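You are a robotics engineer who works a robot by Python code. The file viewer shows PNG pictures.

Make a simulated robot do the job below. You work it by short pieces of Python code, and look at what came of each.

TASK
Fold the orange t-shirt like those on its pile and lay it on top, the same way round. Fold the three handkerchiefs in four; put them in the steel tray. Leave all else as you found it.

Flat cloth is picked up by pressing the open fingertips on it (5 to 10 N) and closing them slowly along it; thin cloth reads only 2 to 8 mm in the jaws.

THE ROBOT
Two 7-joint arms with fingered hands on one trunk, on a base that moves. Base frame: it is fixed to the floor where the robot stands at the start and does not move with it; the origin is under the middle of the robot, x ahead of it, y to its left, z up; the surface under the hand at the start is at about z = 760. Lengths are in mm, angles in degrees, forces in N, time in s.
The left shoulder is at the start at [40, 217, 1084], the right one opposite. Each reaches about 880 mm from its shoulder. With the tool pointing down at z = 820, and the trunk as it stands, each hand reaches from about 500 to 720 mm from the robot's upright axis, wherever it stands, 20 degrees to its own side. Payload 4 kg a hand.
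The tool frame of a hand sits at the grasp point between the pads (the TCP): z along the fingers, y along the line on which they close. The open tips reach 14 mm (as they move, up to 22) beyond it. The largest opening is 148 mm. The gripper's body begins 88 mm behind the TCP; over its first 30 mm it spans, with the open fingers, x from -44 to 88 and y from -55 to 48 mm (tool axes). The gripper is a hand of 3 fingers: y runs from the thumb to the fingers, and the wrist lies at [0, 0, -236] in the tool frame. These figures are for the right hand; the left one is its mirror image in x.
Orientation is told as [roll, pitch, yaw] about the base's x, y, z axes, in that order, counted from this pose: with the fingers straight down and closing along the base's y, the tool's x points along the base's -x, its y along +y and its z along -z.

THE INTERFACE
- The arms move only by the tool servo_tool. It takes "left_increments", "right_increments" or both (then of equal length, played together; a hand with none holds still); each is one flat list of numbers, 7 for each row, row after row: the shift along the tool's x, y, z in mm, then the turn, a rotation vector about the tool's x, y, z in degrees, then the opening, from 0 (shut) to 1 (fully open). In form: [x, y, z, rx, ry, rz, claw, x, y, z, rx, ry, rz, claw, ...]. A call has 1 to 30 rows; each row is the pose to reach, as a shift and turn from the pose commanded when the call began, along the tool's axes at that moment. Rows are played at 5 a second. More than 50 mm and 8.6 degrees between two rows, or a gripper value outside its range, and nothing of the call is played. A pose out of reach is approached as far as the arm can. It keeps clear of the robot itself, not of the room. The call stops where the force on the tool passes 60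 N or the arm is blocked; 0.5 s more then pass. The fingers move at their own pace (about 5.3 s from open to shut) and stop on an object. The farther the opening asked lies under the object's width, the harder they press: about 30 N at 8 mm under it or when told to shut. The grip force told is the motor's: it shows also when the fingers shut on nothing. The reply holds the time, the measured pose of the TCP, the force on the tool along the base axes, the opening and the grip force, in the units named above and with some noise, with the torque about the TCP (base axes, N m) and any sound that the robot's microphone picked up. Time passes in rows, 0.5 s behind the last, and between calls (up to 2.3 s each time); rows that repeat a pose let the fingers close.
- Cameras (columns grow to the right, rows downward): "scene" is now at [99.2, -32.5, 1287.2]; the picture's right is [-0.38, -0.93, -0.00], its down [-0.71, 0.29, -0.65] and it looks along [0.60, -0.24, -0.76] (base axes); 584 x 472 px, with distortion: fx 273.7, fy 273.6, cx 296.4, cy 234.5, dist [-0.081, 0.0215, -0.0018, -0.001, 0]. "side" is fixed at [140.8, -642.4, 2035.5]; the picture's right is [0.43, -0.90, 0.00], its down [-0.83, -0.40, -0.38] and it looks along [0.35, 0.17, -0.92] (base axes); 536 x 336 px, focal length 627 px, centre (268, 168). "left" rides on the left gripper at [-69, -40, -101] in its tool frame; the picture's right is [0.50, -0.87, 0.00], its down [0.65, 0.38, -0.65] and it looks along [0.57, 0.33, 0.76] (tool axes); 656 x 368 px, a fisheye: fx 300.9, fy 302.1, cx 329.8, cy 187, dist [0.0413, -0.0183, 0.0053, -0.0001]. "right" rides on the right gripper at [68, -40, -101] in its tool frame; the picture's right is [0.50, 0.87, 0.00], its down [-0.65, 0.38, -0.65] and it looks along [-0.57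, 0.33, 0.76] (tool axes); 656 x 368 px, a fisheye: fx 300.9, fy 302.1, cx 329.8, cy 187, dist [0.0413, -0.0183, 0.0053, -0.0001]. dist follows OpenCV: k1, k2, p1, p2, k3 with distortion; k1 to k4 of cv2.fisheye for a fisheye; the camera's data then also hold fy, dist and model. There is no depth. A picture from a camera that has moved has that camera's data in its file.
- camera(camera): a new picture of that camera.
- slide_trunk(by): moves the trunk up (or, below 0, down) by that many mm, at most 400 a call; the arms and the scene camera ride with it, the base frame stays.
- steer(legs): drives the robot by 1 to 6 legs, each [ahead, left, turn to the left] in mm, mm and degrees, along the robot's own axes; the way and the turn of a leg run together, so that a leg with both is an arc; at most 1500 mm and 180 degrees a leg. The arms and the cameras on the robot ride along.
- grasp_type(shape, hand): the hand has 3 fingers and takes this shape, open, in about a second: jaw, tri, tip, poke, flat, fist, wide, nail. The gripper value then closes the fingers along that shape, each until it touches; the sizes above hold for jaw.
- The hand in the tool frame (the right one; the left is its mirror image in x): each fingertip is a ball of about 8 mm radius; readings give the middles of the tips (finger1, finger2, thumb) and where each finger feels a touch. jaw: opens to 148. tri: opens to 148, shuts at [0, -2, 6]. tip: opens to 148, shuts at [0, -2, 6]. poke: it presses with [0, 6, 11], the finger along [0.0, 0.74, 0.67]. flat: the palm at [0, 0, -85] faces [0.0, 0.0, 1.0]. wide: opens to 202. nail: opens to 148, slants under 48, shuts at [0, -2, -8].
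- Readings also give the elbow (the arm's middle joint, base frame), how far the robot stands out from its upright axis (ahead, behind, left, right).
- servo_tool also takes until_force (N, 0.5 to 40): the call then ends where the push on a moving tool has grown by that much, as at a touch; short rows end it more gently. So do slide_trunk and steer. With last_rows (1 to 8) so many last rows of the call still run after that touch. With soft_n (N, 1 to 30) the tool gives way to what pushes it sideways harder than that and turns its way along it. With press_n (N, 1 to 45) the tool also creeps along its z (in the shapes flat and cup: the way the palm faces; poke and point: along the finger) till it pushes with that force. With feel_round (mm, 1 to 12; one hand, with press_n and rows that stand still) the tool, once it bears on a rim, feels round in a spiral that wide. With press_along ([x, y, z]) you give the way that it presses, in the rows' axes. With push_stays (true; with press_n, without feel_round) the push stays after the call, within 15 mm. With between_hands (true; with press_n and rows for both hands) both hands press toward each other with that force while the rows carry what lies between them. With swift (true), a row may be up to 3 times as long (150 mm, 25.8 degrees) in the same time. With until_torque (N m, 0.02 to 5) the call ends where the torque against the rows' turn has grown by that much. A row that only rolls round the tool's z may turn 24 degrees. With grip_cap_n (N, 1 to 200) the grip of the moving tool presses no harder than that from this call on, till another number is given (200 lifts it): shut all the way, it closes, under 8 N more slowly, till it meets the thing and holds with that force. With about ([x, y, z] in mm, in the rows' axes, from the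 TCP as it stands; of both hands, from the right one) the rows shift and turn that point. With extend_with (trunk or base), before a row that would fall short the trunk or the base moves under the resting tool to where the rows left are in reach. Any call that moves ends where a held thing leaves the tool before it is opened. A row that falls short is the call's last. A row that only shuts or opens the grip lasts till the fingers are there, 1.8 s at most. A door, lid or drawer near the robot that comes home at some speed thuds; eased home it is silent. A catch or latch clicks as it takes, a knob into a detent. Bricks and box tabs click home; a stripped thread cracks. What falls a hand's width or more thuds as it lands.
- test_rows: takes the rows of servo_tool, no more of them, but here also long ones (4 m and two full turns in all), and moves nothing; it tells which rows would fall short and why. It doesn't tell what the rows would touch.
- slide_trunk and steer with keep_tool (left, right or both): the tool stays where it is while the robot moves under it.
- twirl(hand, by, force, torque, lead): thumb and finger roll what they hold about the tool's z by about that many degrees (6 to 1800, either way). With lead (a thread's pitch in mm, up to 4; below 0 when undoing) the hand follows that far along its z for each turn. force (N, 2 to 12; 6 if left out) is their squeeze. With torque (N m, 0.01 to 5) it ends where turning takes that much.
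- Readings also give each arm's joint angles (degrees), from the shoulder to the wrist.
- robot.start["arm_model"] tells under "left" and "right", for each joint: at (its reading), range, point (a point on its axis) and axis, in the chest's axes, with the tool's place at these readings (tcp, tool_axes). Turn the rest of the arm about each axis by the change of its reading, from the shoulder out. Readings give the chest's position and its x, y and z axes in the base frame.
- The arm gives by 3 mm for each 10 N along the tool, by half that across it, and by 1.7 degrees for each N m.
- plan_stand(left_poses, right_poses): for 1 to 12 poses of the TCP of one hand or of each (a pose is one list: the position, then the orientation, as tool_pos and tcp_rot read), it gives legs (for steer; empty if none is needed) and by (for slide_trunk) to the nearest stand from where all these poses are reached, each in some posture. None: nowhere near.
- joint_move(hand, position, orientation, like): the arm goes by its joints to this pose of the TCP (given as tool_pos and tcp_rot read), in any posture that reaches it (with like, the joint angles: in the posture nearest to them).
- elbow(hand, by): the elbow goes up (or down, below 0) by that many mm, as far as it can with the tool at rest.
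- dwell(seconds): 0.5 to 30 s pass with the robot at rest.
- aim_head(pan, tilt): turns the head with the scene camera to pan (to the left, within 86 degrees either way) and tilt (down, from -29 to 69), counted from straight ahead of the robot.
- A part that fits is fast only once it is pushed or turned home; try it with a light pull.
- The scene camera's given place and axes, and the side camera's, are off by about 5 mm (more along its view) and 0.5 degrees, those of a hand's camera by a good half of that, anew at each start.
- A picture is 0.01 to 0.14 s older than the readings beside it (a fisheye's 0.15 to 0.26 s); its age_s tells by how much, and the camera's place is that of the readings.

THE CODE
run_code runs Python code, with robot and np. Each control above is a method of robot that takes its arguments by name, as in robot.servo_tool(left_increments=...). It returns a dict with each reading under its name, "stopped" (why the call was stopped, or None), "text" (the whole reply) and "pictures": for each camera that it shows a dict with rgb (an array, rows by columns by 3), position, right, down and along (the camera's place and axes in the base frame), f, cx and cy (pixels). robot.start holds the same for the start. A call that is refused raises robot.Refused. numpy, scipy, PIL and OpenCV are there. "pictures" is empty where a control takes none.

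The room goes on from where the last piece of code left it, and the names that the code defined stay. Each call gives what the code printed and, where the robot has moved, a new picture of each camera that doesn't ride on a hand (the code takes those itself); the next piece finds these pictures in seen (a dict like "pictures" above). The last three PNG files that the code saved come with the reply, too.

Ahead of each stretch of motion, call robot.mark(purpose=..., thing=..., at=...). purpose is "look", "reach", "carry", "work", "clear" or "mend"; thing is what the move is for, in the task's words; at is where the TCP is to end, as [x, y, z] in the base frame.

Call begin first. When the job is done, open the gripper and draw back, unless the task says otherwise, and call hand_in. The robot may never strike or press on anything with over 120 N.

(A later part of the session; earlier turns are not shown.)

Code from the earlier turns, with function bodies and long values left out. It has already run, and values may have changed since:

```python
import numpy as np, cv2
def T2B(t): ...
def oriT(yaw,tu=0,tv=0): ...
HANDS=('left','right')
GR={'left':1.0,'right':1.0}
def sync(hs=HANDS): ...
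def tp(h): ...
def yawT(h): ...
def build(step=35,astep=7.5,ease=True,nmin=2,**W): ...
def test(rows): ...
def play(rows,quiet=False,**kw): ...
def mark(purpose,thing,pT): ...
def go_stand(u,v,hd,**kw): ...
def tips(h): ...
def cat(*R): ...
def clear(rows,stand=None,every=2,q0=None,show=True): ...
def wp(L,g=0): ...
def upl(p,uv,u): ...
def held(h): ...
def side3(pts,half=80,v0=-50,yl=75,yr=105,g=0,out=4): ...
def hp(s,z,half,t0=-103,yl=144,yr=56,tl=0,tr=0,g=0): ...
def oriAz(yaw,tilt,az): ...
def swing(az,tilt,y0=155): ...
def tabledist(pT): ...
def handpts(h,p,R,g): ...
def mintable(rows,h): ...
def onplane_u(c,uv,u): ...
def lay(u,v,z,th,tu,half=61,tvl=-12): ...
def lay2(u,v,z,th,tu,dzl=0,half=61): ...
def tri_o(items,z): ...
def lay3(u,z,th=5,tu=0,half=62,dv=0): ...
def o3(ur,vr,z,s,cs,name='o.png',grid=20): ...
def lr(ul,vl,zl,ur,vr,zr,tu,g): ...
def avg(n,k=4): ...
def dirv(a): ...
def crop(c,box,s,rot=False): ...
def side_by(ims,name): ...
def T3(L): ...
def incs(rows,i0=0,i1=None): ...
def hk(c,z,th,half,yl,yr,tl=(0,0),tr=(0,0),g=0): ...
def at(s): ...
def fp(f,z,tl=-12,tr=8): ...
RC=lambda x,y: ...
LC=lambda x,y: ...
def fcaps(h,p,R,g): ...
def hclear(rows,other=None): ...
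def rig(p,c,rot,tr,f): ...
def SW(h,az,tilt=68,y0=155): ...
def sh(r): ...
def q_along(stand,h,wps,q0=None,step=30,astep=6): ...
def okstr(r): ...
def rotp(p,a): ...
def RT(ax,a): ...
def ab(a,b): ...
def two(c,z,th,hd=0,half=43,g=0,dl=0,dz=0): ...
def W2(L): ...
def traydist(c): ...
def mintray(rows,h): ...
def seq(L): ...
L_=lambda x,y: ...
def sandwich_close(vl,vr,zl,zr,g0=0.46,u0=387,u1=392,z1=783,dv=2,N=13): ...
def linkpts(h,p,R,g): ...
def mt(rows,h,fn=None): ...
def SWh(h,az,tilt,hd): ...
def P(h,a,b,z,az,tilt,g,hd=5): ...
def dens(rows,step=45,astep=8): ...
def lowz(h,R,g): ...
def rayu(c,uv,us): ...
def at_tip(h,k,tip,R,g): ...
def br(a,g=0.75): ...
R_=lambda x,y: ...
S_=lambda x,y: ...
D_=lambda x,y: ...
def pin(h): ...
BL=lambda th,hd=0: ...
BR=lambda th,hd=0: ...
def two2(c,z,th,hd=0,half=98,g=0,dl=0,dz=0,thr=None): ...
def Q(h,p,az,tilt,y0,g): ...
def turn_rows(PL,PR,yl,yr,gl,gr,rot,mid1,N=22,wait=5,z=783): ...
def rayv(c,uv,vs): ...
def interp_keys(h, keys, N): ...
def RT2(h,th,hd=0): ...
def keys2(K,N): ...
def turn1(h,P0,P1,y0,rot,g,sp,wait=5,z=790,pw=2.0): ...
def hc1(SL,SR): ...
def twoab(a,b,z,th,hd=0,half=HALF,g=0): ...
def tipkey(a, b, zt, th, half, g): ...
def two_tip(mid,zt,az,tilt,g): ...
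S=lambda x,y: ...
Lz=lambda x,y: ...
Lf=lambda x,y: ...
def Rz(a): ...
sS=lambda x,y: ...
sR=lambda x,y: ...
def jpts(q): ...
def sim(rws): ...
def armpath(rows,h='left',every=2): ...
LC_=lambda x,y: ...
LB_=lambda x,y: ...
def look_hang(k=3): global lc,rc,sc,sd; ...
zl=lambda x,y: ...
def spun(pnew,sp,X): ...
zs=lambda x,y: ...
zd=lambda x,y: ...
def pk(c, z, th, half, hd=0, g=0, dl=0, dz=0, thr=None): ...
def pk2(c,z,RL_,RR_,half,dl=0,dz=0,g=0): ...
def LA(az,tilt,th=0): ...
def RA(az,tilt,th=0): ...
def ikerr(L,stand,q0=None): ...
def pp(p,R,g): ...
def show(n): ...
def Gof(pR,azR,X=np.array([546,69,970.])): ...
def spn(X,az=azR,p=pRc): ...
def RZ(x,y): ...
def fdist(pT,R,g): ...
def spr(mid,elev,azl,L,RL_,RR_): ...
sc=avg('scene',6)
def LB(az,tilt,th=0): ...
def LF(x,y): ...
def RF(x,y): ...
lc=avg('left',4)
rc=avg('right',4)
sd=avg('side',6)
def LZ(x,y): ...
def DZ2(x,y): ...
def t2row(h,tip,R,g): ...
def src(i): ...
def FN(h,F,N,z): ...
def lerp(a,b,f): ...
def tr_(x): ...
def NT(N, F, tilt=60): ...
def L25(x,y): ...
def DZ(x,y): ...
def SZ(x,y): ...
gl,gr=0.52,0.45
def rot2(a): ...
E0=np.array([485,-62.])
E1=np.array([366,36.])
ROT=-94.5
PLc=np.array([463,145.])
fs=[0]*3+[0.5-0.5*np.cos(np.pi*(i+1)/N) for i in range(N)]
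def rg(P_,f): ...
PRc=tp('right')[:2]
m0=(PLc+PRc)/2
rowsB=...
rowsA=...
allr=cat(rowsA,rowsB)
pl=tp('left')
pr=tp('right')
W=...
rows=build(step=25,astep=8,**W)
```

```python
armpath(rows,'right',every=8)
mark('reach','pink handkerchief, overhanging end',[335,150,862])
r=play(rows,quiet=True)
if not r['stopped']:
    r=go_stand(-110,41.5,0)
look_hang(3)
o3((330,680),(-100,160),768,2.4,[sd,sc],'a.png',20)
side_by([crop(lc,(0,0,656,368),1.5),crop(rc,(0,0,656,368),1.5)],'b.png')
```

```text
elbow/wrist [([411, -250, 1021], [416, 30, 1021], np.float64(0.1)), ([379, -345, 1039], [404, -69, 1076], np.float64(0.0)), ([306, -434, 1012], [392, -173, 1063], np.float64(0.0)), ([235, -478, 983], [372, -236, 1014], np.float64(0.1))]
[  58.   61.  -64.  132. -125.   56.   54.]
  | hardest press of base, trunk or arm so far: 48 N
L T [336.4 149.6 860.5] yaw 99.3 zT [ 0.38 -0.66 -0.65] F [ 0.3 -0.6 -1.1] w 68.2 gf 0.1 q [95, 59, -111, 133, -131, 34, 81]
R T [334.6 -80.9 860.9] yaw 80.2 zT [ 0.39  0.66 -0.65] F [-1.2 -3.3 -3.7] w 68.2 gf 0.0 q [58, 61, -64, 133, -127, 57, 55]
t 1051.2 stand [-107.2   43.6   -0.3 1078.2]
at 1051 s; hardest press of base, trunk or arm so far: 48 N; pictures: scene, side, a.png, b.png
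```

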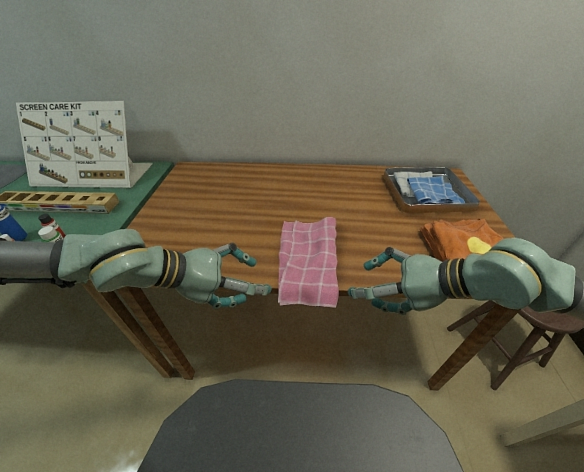

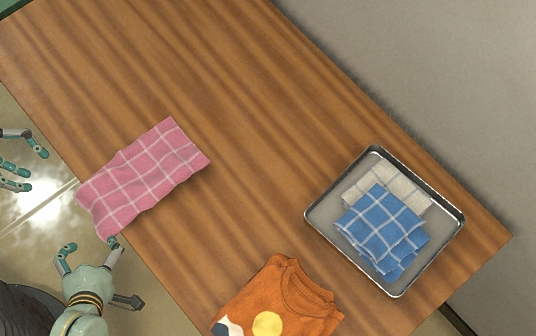

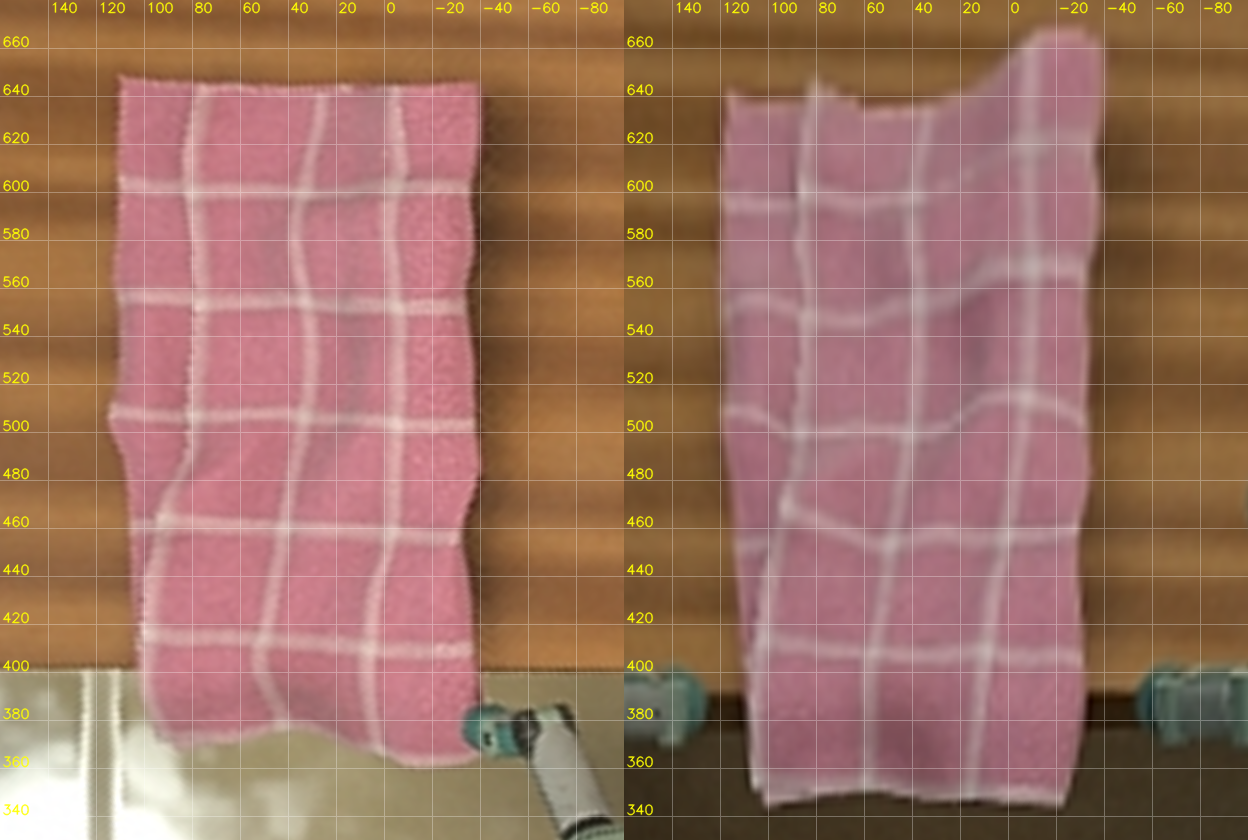

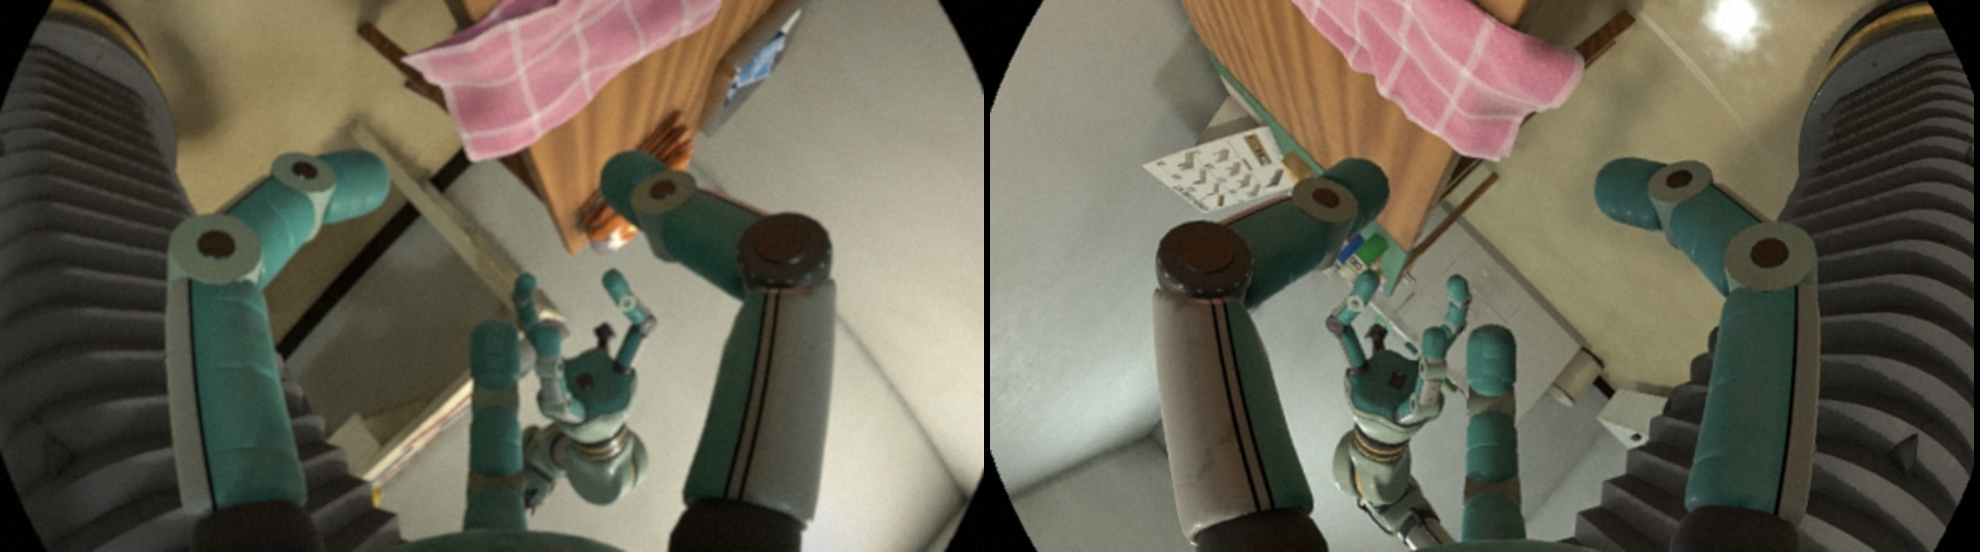

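```python
lc=avg('left',4); rc=avg('right',4)
side_by([br(crop(lc,(255,0,415,120),6),0.8),br(crop(rc,(260,0,420,120),6),0.8)],'b.png')
print('L corner',tri_o([(sc,(346,100)),(sd,(370,88))],768),T3([(lc,LF(402,62)),(rc,RF(1498,160))]))
print('R corner',tri_o([(sc,(345,-22)),(sd,(364,-30))],768),T3([(lc,LF(470,160)),(rc,RF(1583,62))]))
print('stripe1',tri_o([(sc,(351,58)),(sd,(378,42))],768),'stripe2',tri_o([(sc,(348,15)),(sd,(368,3))],768))
```

```text
L corner (array([369., 104., 733.]), [0.8, 0.8]) (array([367., 103., 746.]), [2.0, 2.0])
R corner (array([362., -23., 745.]), [2.6, 2.6]) (array([362., -33., 741.]), [2.1, 2.1])
stripe1 (array([377.,  59., 729.]), [0.5, 0.5]) stripe2 (array([367.,  14., 740.]), [0.9, 0.9])
at 1051 s; hardest press of base, trunk or arm so far: 48 N; pictures: b.png
```

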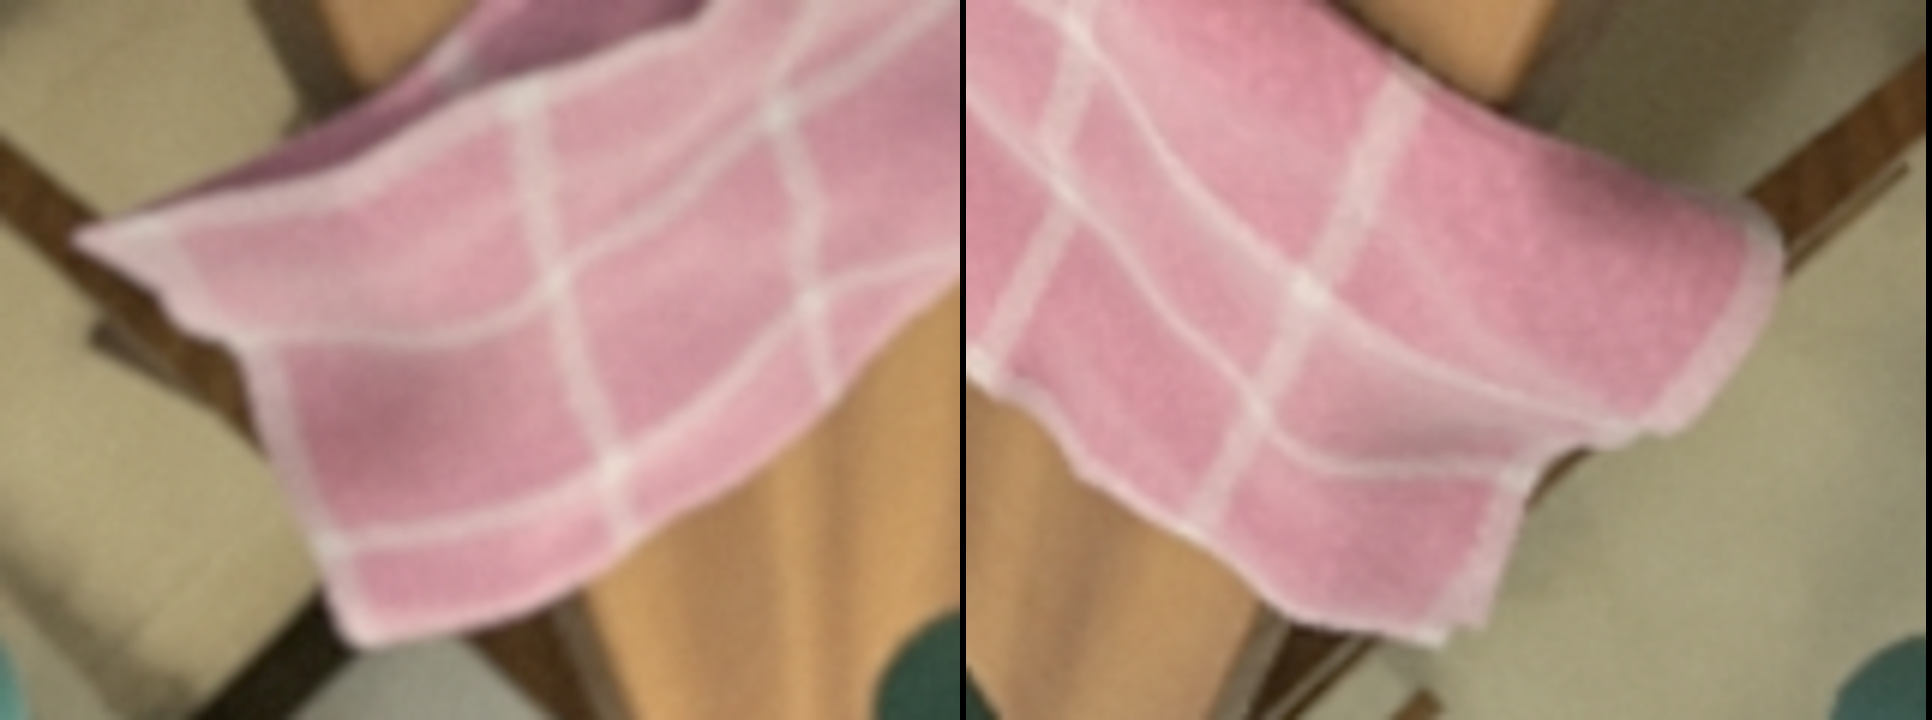

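```python
sync(); GR['left']=GR['right']=0.46
RL,RR=SW('left',50,66,150),SW('right',50,66,150)
Ll,Rr_=SW('left',49,66,150),SW('right',49,66,150)
pL_=at_tip('left','t1',(356,120,718),Ll,0.62); pR_=at_tip('right','t1',(354,-50,715),Rr_,0.64)
rows=build(step=22,left=[([338,128,812],SW('left',55,59,150),0.55),(pL_,Ll,0.62)],right=[([336,-58,812],SW('right',55,59,150),0.56),(pR_,Rr_,0.64)])
print(len(rows['left'])); hc=hclear(rows); clear(rows); print(mt(rows,'left',tabledist)); print(mt(rows,'right',tabledist)); armpath(rows,every=4)
for h in HANDS: print({k:linkpts(h,*rows[h][-1])[k][0].round().tolist() for k in ('t0','t1','t2','d1','k1','cam')})
if test(rows) and hc>5:
    mark('reach','pink handkerchief, overhanging end',[392,79,783])
    r=play(rows)
    look_hang(2); lc=avg('left',4); rc=avg('right',4)
    side_by([br(crop(lc,(230,0,470,220),4),0.7),br(crop(rc,(190,0,430,220),4),0.7)],'b.png')
```

```text
8
hand clearance (38, 7, 2, 4)
clearance (99, 7, 'palm', 'palm') ik err 0.4 {'left': [28, 46, -55, 124, -163, 40, 74], 'right': [30, 49, -58, 123, -161, 35, 76]}
t1:86 t1:78 t1:70 t0:63 t0:49 t0:36 t0:28 t0:24
t1:88 t1:80 t1:72 t0:64 t0:50 t0:36 t0:27 t0:23
elbow/wrist [([148, 557, 1076], [245, 305, 1004], np.float64(0.4)), ([103, 541, 915], [218, 286, 910], np.float64(0.5)), ([67, 498, 834], [226, 270, 866], np.float64(0.0))]
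[  25.   44.  -50.  124. -160.   42.   67.]
{'t0': [413.0, 126.0, 792.0], 't1': [356.0, 120.0, 718.0], 't2': [342.0, 65.0, 792.0], 'd1': [342.0, 137.0, 718.0], 'k1': [320.0, 161.0, 724.0], 'cam': [346.0, 239.0, 776.0]}
{'t0': [412.0, -56.0, 791.0], 't1': [354.0, -50.0, 715.0], 't2': [340.0, 7.0, 791.0], 'd1': [340.0, -67.0, 715.0], 'k1': [318.0, -91.0, 721.0], 'cam': [345.0, -168.0, 774.0]}
test 8 rows: every row is in reach
  | left joints allow a turn about the tool's z of: [240.0, -170.0]
  | right joints allow a turn about the tool's z of: [180.0, -250.0]
  | hardest press of base, trunk or arm so far: 48 N
L T [366.2 107.5 769.8] yaw 117.7 zT [ 0.6  -0.69 -0.41] F [ 1.4 -1.   0.8] w 91.9 gf 0.1 q [28, 47, -56, 125, -164, 40, 75]
R T [365.1 -36.5 768.4] yaw 62.1 zT [ 0.6   0.69 -0.41] F [-1.4 -4.3 -3.9] w 92.8 gf 0.1 q [25, 47, -51, 124, -158, 39, 68]
t 1054.2 stand [-107.1   43.7   -0.3 1078.4]
at 1054 s; hardest press of base, trunk or arm so far: 48 N; pictures: scene, side, b.png
```

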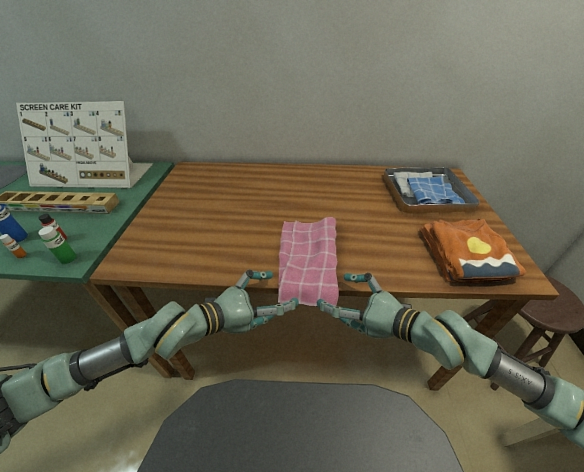

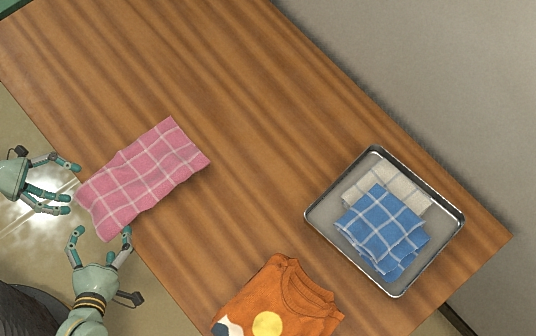

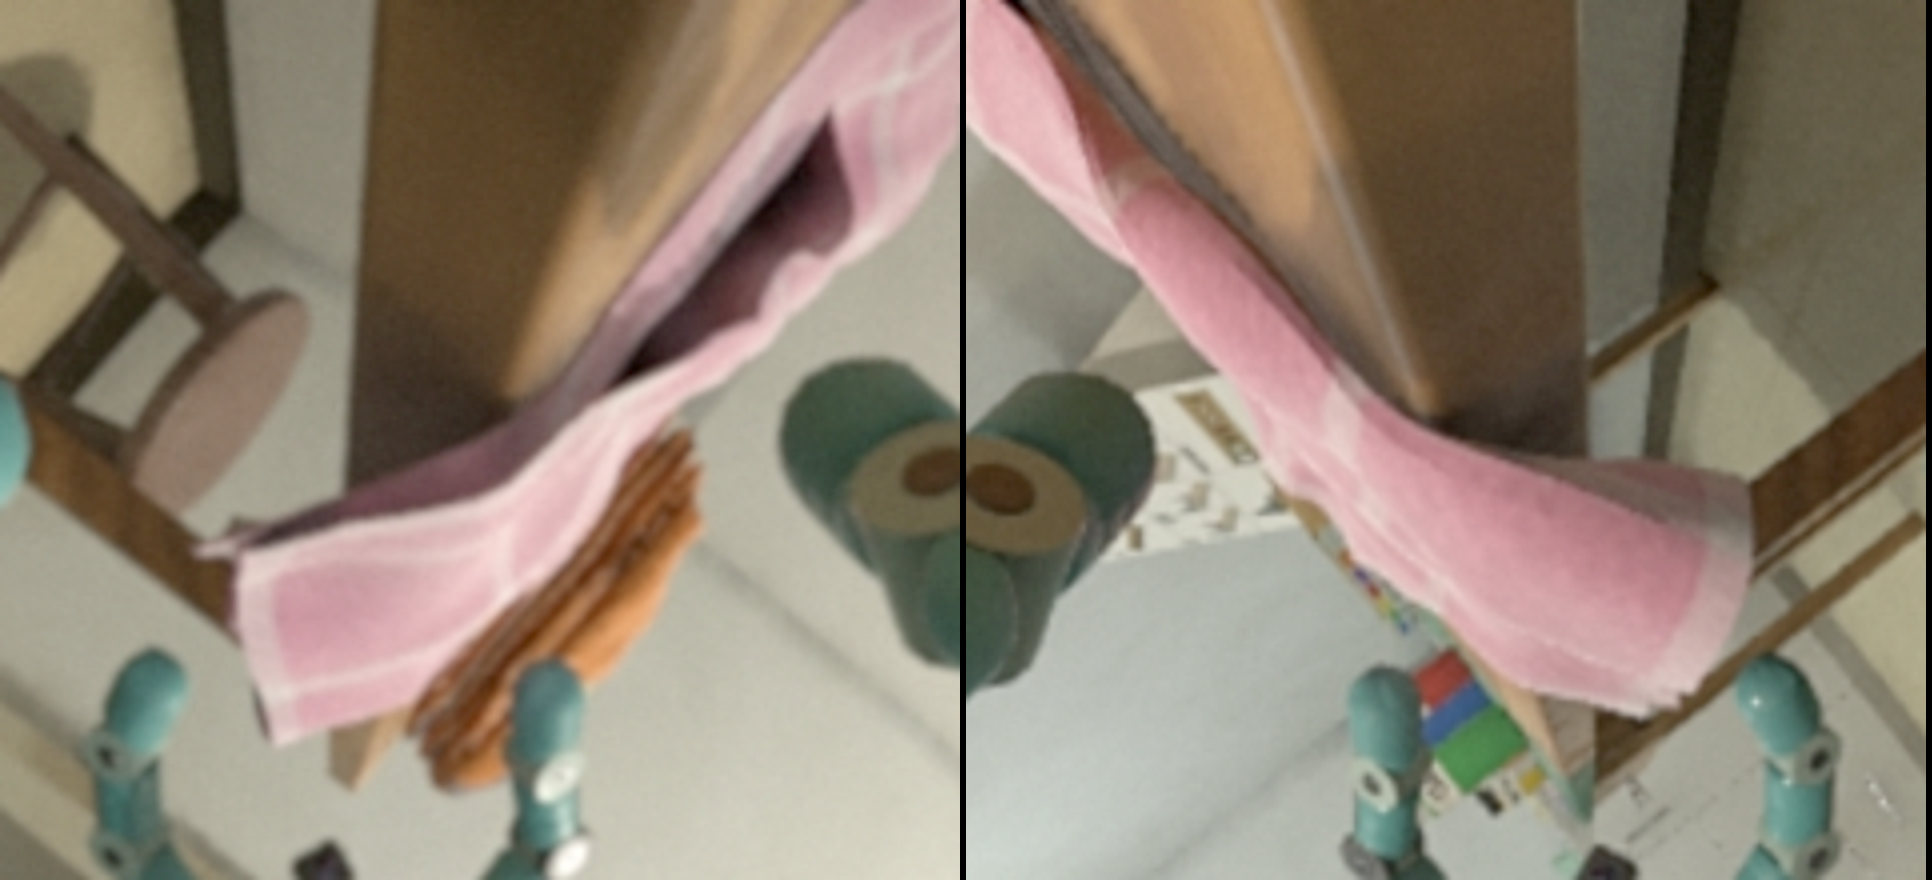

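```python
for xy in [(195,552),(232,520),(350,492),(505,425)]: print('L',rayv(lc,(230+xy[0]/4-.5,xy[1]/4-.5),(104,60,10)))
for xy in [(1748,480),(1620,460),(1500,455),(1750,570)]: print('R',rayv(rc,(190+(xy[0]-966)/4-.5,xy[1]/4-.5),(-30,-10,15,50)))
sync(); GR['left']=0.62; GR['right']=0.64
L47,R47r=SW('left',47,65,150),SW('right',47,65,150); L48,R48r=SW('left',48,65,150),SW('right',48,65,150)
vc=36
kl=[(3,at_tip('left','t1',(388,vc+68,718),L47,0.62),L47,0.62),(4,at_tip('left','t1',(389,vc+65,720),L47,0.61),L47,0.61),
    (9,at_tip('left','t1',(388.5,vc+53,741),L48,0.44),L48,0.44),(13,at_tip('left','t1',(388,vc+47,758),RL,0.29),RL,0.29),(21,np.array([392,vc+44,783.]),RL,0.0)]
kr=[(3,at_tip('right','t1',(388,vc-70,715),R47r,0.65),R47r,0.65),(4,at_tip('right','t1',(389,vc-66,717),R47r,0.64),R47r,0.64),
    (9,at_tip('right','t1',(388.5,vc-52,739),R48r,0.47),R48r,0.47),(14,at_tip('right','t1',(388,vc-45,758),RR,0.29),RR,0.29),(22,np.array([392,vc-44,783.]),RR,0.0)]
rows={'left':interp_keys('left',kl,24),'right':interp_keys('right',kr,24)}
print([round(hc1(a,b)) for a,b in zip(rows['left'],rows['right'])]); print(mt(rows,'left',tabledist)); print(mt(rows,'right',tabledist)); test(rows)
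for i in (2,5,8,11,13,17,23):
    print(i,[[linkpts(h,*rows[h][i])[k][0].round().tolist() for k in ('t0','t1','t2')] for h in HANDS])
```

```text
L [[365.0, 104.0, 743.0], [371.0, 60.0, 732.0], [378.0, 10.0, 719.0]]
L [[370.0, 104.0, 744.0], [378.0, 60.0, 733.0], [387.0, 10.0, 721.0]]
L [[381.0, 104.0, 752.0], [393.0, 60.0, 744.0], [406.0, 10.0, 735.0]]
L [[399.0, 104.0, 761.0], [416.0, 60.0, 756.0], [436.0, 10.0, 751.0]]
R [[370.0, -30.0, 733.0], [374.0, -10.0, 727.0], [379.0, 15.0, 719.0], [385.0, 50.0, 709.0]]
R [[381.0, -30.0, 743.0], [387.0, -10.0, 739.0], [393.0, 15.0, 733.0], [403.0, 50.0, 725.0]]
R [[390.0, -30.0, 754.0], [397.0, -10.0, 751.0], [406.0, 15.0, 747.0], [417.0, 50.0, 742.0]]
R [[362.0, -30.0, 740.0], [364.0, -10.0, 735.0], [367.0, 15.0, 728.0], [372.0, 50.0, 719.0]]
[25, 14, 2, -3, -3, -3, -3, -3, -3, 1, 4, 7, 10, 14, 18, 23, 28, 32, 36, 38, 40, 42, 42, 42]
t0:24 t1:15 t1:4 t1:3 t1:3 t1:3 t1:3 t1:3 t1:4 t1:4 t1:4 t1:4 t1:4 t1:3 t1:3 t1:3 t1:3 t1:3 t1:4 t1:5 t1:7 t1:7 t1:7 t1:7
t0:23 t1:15 t1:4 t1:3 t1:3 t1:3 t1:3 t1:3 t1:3 t1:4 t1:4 t1:4 t1:4 t1:4 t1:3 t1:3 t1:3 t1:3 t1:3 t1:4 t1:5 t1:7 t1:7 t1:7
test 24 rows: every row is in reach
2 [[[445.0, 111.0, 791.0], [388.0, 104.0, 718.0], [377.0, 47.0, 791.0]], [[448.0, -41.0, 791.0], [388.0, -34.0, 715.0], [377.0, 25.0, 791.0]]]
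5 [[[440.0, 102.0, 794.0], [389.0, 96.0, 728.0], [379.0, 46.0, 794.0]], [[442.0, -30.0, 794.0], [389.0, -24.0, 726.0], [378.0, 29.0, 794.0]]]
8 [[[432.0, 93.0, 796.0], [388.0, 89.0, 741.0], [380.0, 46.0, 796.0]], [[434.0, -21.0, 797.0], [389.0, -16.0, 739.0], [379.0, 29.0, 797.0]]]
11 [[[422.0, 88.0, 798.0], [388.0, 84.0, 754.0], [380.0, 51.0, 798.0]], [[425.0, -15.0, 798.0], [388.0, -12.0, 750.0], [380.0, 24.0, 798.0]]]
13 [[[417.0, 85.0, 797.0], [389.0, 82.0, 760.0], [381.0, 55.0, 797.0]], [[419.0, -12.0, 798.0], [388.0, -9.0, 758.0], [380.0, 21.0, 798.0]]]
17 [[[408.0, 81.0, 790.0], [391.0, 80.0, 768.0], [387.0, 64.0, 790.0]], [[410.0, -9.0, 791.0], [391.0, -8.0, 766.0], [386.0, 12.0, 791.0]]]
23 [[[402.0, 79.0, 784.0], [393.0, 78.0, 773.0], [391.0, 70.0, 784.0]], [[402.0, -7.0, 784.0], [393.0, -6.0, 773.0], [391.0, 2.0, 784.0]]]
at 1054 s; hardest press of base, trunk or arm so far: 48 N; pictures: scene, side
```

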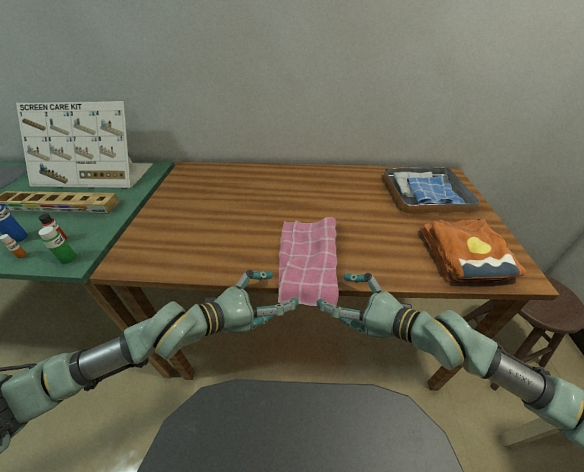

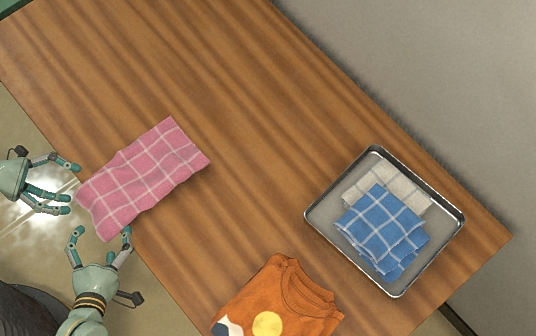

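```python
kl=[(3,at_tip('left','t1',(388,vc+69,725),L47,0.55),L47,0.55),(4,at_tip('left','t1',(389,vc+66,727),L47,0.53),L47,0.53),
    (7,at_tip('left','t1',(388.5,vc+57,741),L48,0.43),L48,0.43),(11,at_tip('left','t1',(388,vc+49,758),RL,0.29),RL,0.29),(19,np.array([392,vc+44,783.]),RL,0.0)]
kr=[(3,at_tip('right','t1',(388,vc-72,716),R47r,0.64),R47r,0.64),(4,at_tip('right','t1',(389,vc-68,718),R47r,0.63),R47r,0.63),
    (9,at_tip('right','t1',(388.5,vc-53,739),R48r,0.46),R48r,0.46),(14,at_tip('right','t1',(388,vc-46,758),RR,0.29),RR,0.29),(22,np.array([392,vc-44,783.]),RR,0.0)]
rows={'left':interp_keys('left',kl,25),'right':interp_keys('right',kr,25)}
hcs=[round(hc1(a,b)) for a,b in zip(rows['left'],rows['right'])]; print(hcs); print(mt(rows,'left',tabledist)); print(mt(rows,'right',tabledist))
if min(hcs)>=4 and test(rows):
    r=play(rows)
    look_hang(2); lc=avg('left',3); rc=avg('right',3)
    side_by([br(crop(lc,(200,20,460,270),3.6),0.7),br(crop(rc,(200,20,460,270),3.6),0.7)],'b.png')
    o3((330,680),(-100,160),768,2.4,[sd,sc],'a.png',20)
    print(tips('left').round(),tips('right').round())
```

```text
[28, 20, 11, 7, 6, 5, 5, 5, 6, 8, 11, 14, 17, 21, 25, 29, 33, 36, 38, 39, 41, 42, 42, 42, 42]
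t0:24 t1:15 t1:4 t1:3 t1:3 t1:3 t1:3 t1:4 t1:4 t1:4 t1:4 t1:3 t1:3 t1:3 t1:3 t1:3 t1:4 t1:5 t1:7 t1:7 t1:7 t1:7 t1:7 t1:7 t1:7
t0:23 t1:15 t1:4 t1:3 t1:3 t1:3 t1:3 t1:3 t1:3 t1:4 t1:4 t1:4 t1:4 t1:4 t1:3 t1:3 t1:3 t1:3 t1:3 t1:4 t1:5 t1:7 t1:7 t1:7 t1:7
test 25 rows: every row is in reach
  | left_mean force: [-0.07, -2.82, 0.05]
  | right_mean force: [-1.62, -2.71, -4.33]
  | left joints allow a turn about the tool's z of: [250.0, -170.0]
  | right joints allow a turn about the tool's z of: [170.0, -250.0]
  | hardest press of base, trunk or arm so far: 48 N
L T [392.5  79.8 783.1] yaw 116.7 zT [ 0.58 -0.7  -0.41] F [ 1.  -2.4  0. ] w 14.2 gf 30.0 q [32, 41, -55, 121, -160, 44, 69]
R T [391.9  -7.9 783.2] yaw 63.1 zT [ 0.59  0.7  -0.4 ] F [-0.5 -3.3 -4.4] w 16.8 gf 30.1 q [31, 42, -52, 121, -156, 43, 65]
t 1061.0 stand [-107.1   43.7   -0.3 1078.4]
[[392.  81. 775.]
 [392.  74. 788.]
 [400.  81. 786.]] [[391. -10. 775.]
 [392.  -4. 788.]
 [399. -11. 787.]]
at 1061 s; hardest press of base, trunk or arm so far: 48 N; pictures: scene, side, b.png, a.png
```

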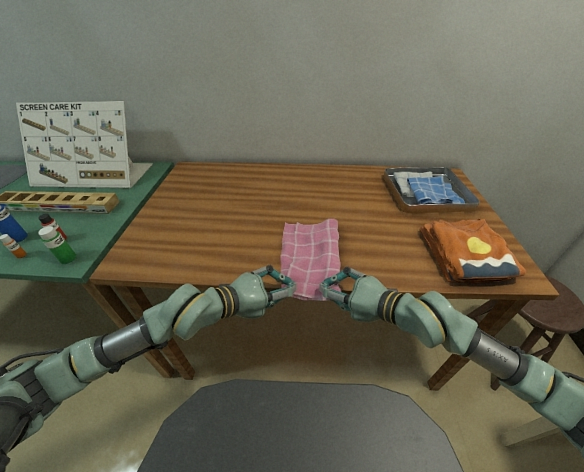

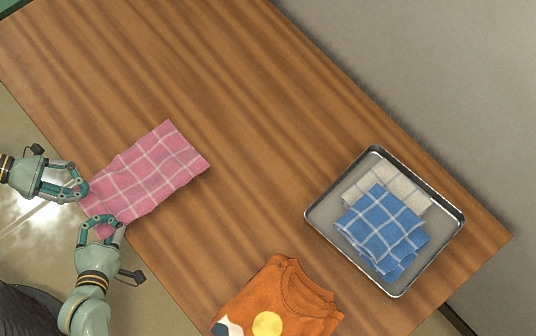

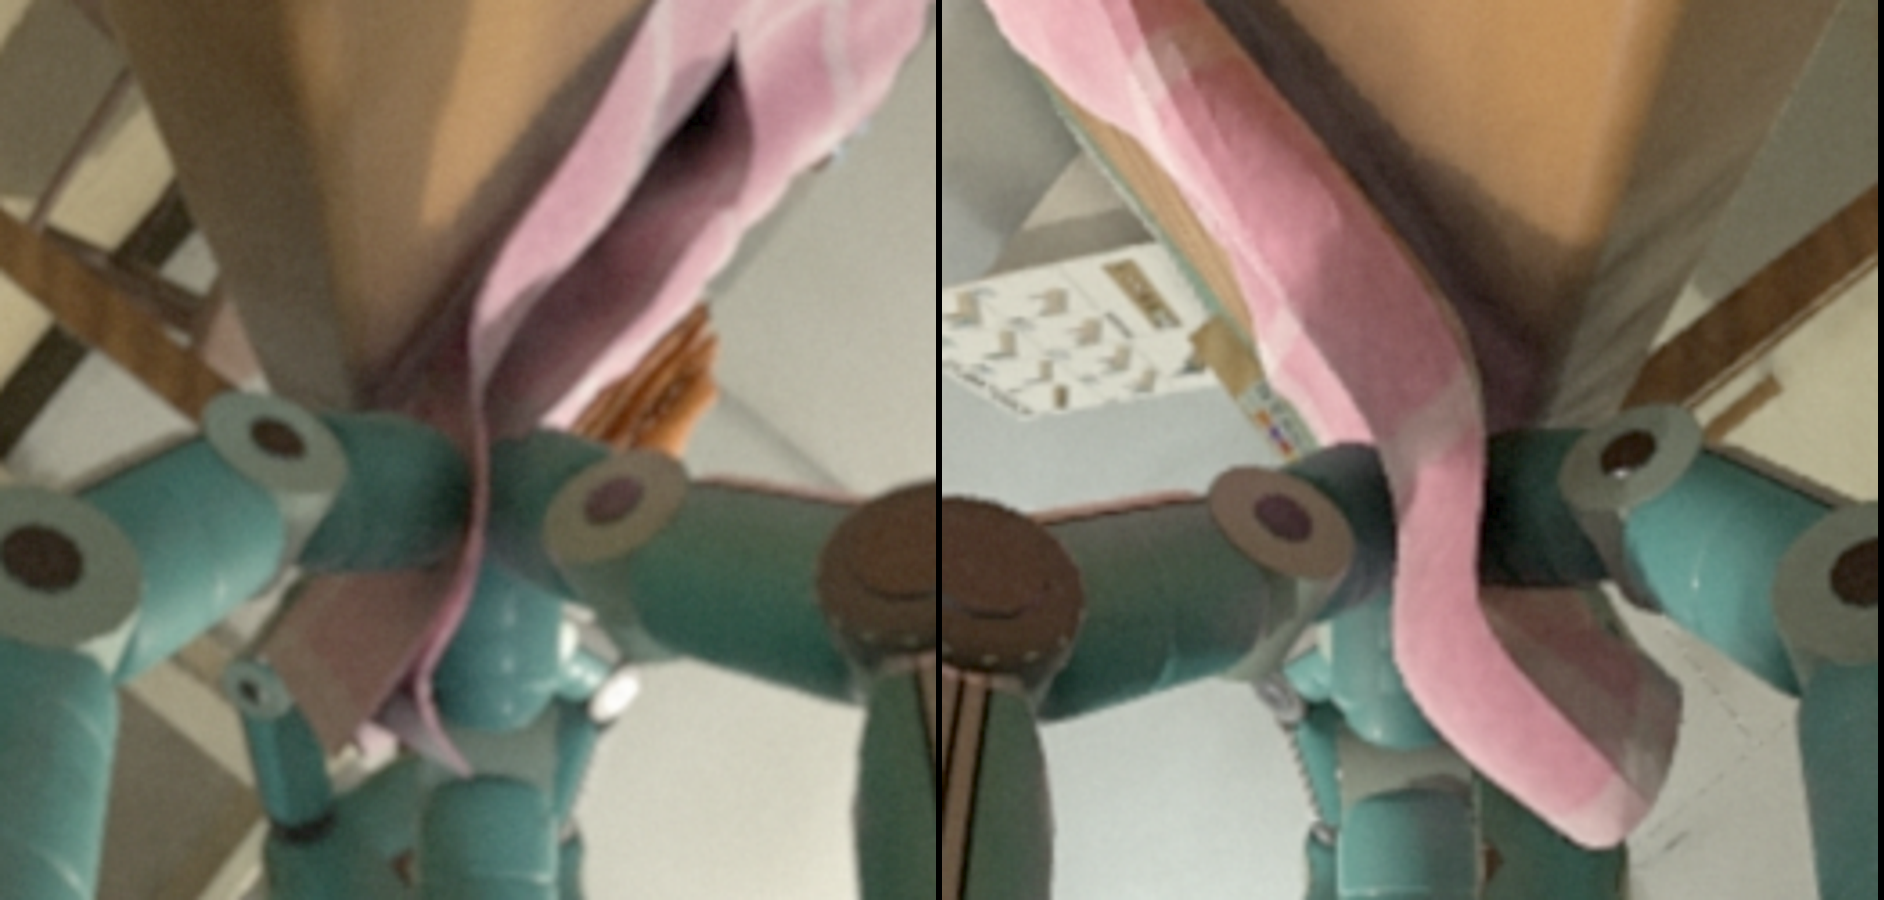

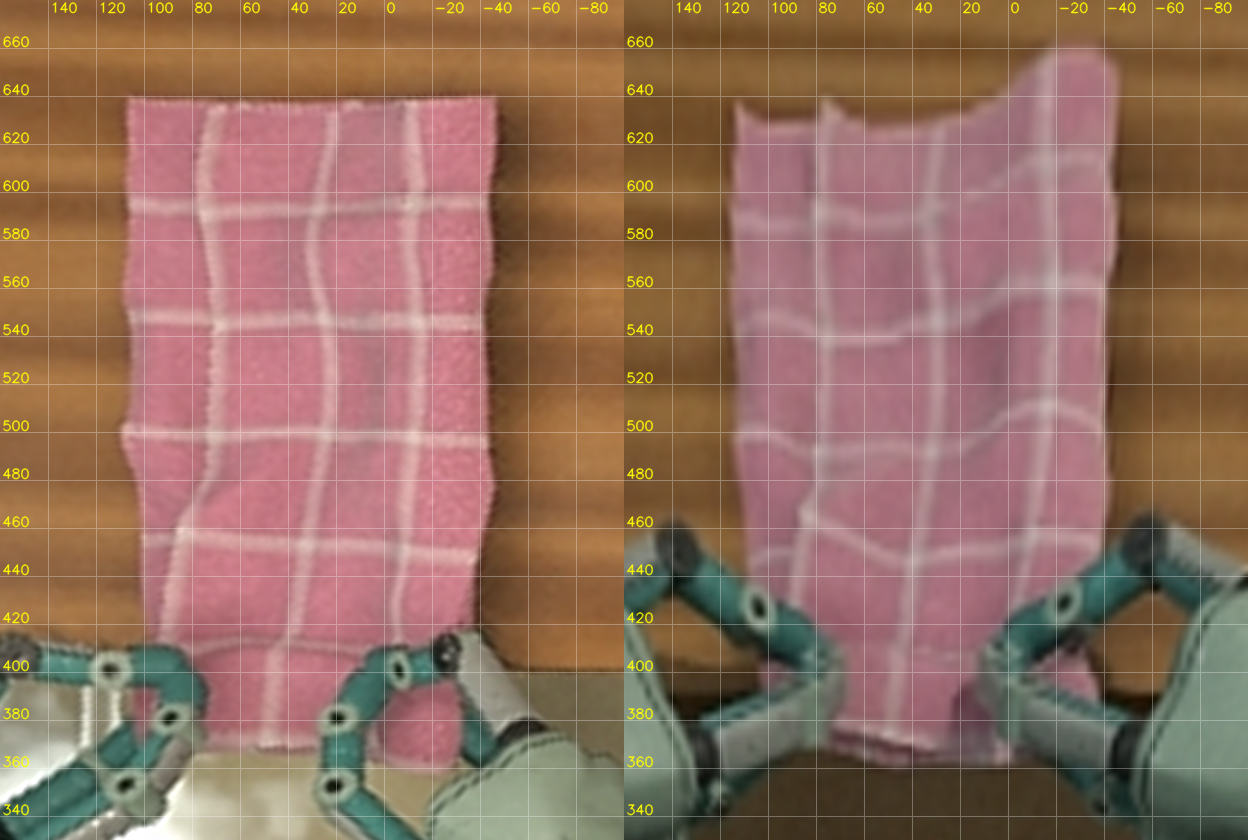

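```python
sync(); GR['left']=GR['right']=0
L=[two((394,35),805,8,0,44),two((401,34),825,20,0,44),two((412,32),841,35,0,44),two((426,31),852,50,0,44)]
rows=build(step=12,astep=5.5,**W2(L))
print(len(rows['left'])); clear(rows); hclear(rows); armpath(rows,every=6)
if test(rows):
    mark('work','pink handkerchief, second fold',L[-1][0][0])
    r=play(rows)
    look_hang(2)
    side_by([crop(lc,(0,0,656,368),1.5),crop(rc,(0,0,656,368),1.5)],'b.png')
    o3((330,680),(-100,160),768,2.4,[sd,sc],'a.png',20)
```

```text
12
clearance (43, 11, 'palm', 'palm') ik err 0.3 {'left': [64, 33, -60, 95, -110, 80, 61], 'right': [63, 36, -59, 94, -108, 81, 57]}
hand clearance (42, 11, 3, 5)
elbow/wrist [([111, 480, 846], [257, 245, 886], np.float64(0.2)), ([186, 468, 916], [333, 242, 986], np.float64(0.0)), ([225, 438, 950], [410, 240, 1020], np.float64(0.3))]
[  64.   33.  -59.   95. -111.   81.   61.]
test 12 rows: every row is in reach
  | left joints allow a turn about the tool's z of: [230.0, -140.0]
  | right joints allow a turn about the tool's z of: [140.0, -230.0]
  | hardest press of base, trunk or arm so far: 48 N
L T [426.1  75.  852.4] yaw 115.3 zT [ 0.07 -0.7  -0.71] F [-0.5 -1.5 -1.4] w 13.8 gf 30.0 q [63, 34, -58, 97, -112, 81, 62]
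R T [426.2 -12.5 852. ] yaw 65.2 zT [ 0.06  0.7  -0.71] F [-1.2 -1.4 -3.6] w 16.6 gf 30.1 q [63, 36, -58, 96, -110, 82, 58]
t 1063.9 stand [-107.1   43.7   -0.3 1077.9]
at 1064 s; hardest press of base, trunk or arm so far: 48 N; pictures: scene, side, b.png, a.png
```

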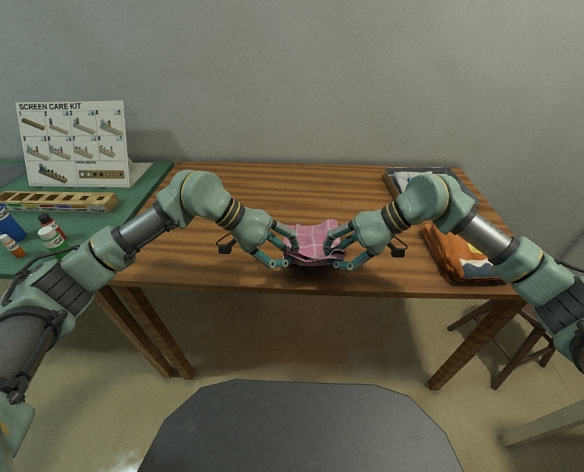

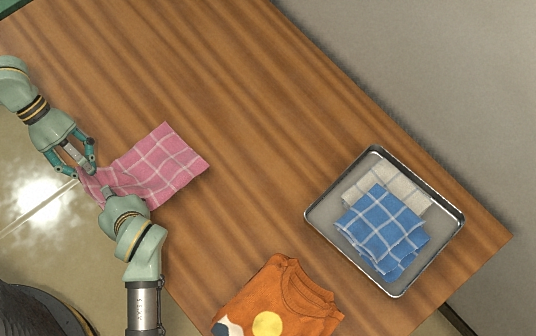

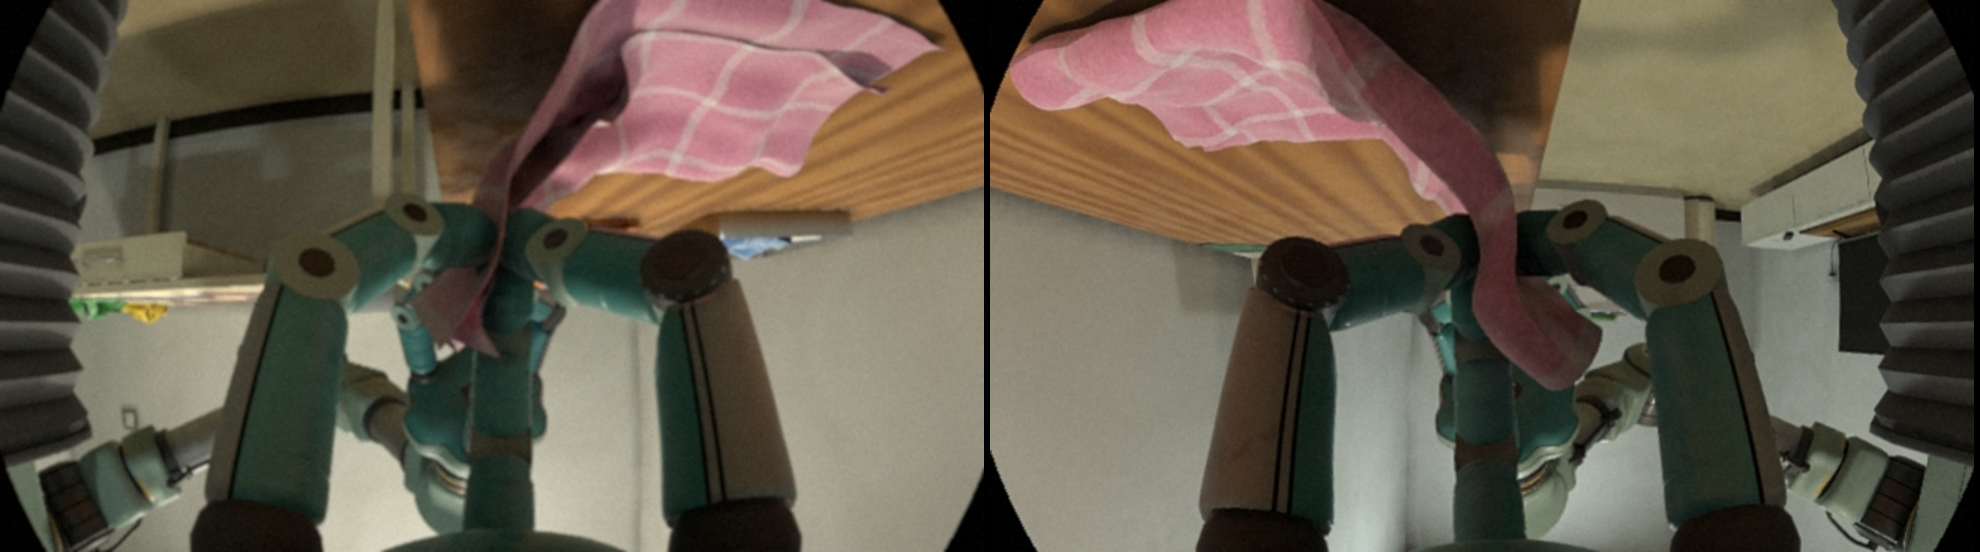

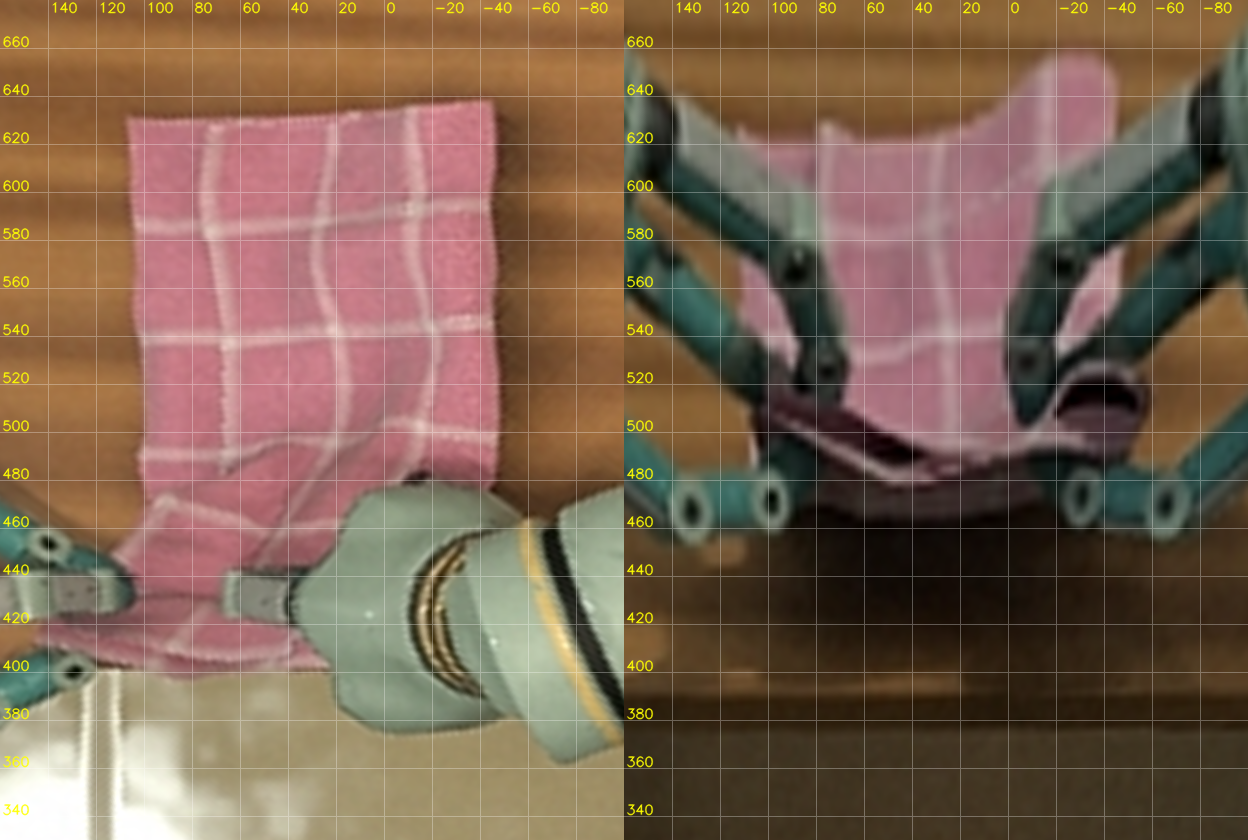

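```python
sync(); GR['left']=GR['right']=0
rows=build(step=12,astep=5,**W2([two((441,30),857,62,0,44)]))
clear(rows)
mark('work','pink handkerchief, second fold',[574,68,857])
r=play(rows,quiet=True)
r=go_stand(26,37.5,0)
look_hang(2)
side_by([crop(lc,(0,0,656,368),1.5),crop(rc,(0,0,656,368),1.5)],'b.png')
o3((420,700),(-110,170),768,3,[sd,sc],'a.png',20)
```

```text
clearance (43, 4, 'palm', 'palm') ik err 0.3 {'left': [68, 28, -60, 81, -105, 91, 55], 'right': [68, 31, -60, 80, -103, 92, 51]}
  | hardest press of base, trunk or arm so far: 48 N
L T [573.1  70.5 856.8] yaw 117.7 zT [-0.08 -0.7  -0.71] F [-0.5 -1.4 -2.4] w 13.8 gf 30.1 q [68, 29, -60, 82, -105, 90, 56]
R T [573.2 -17.6 857.1] yaw 63.2 zT [-0.09  0.7  -0.71] F [-0.5  0.2 -3.9] w 16.4 gf 29.8 q [68, 31, -60, 82, -103, 92, 52]
t 1067.6 stand [  21.3   35.7    0.1 1078. ]
at 1068 s; hardest press of base, trunk or arm so far: 48 N; pictures: scene, side, b.png, a.png
```

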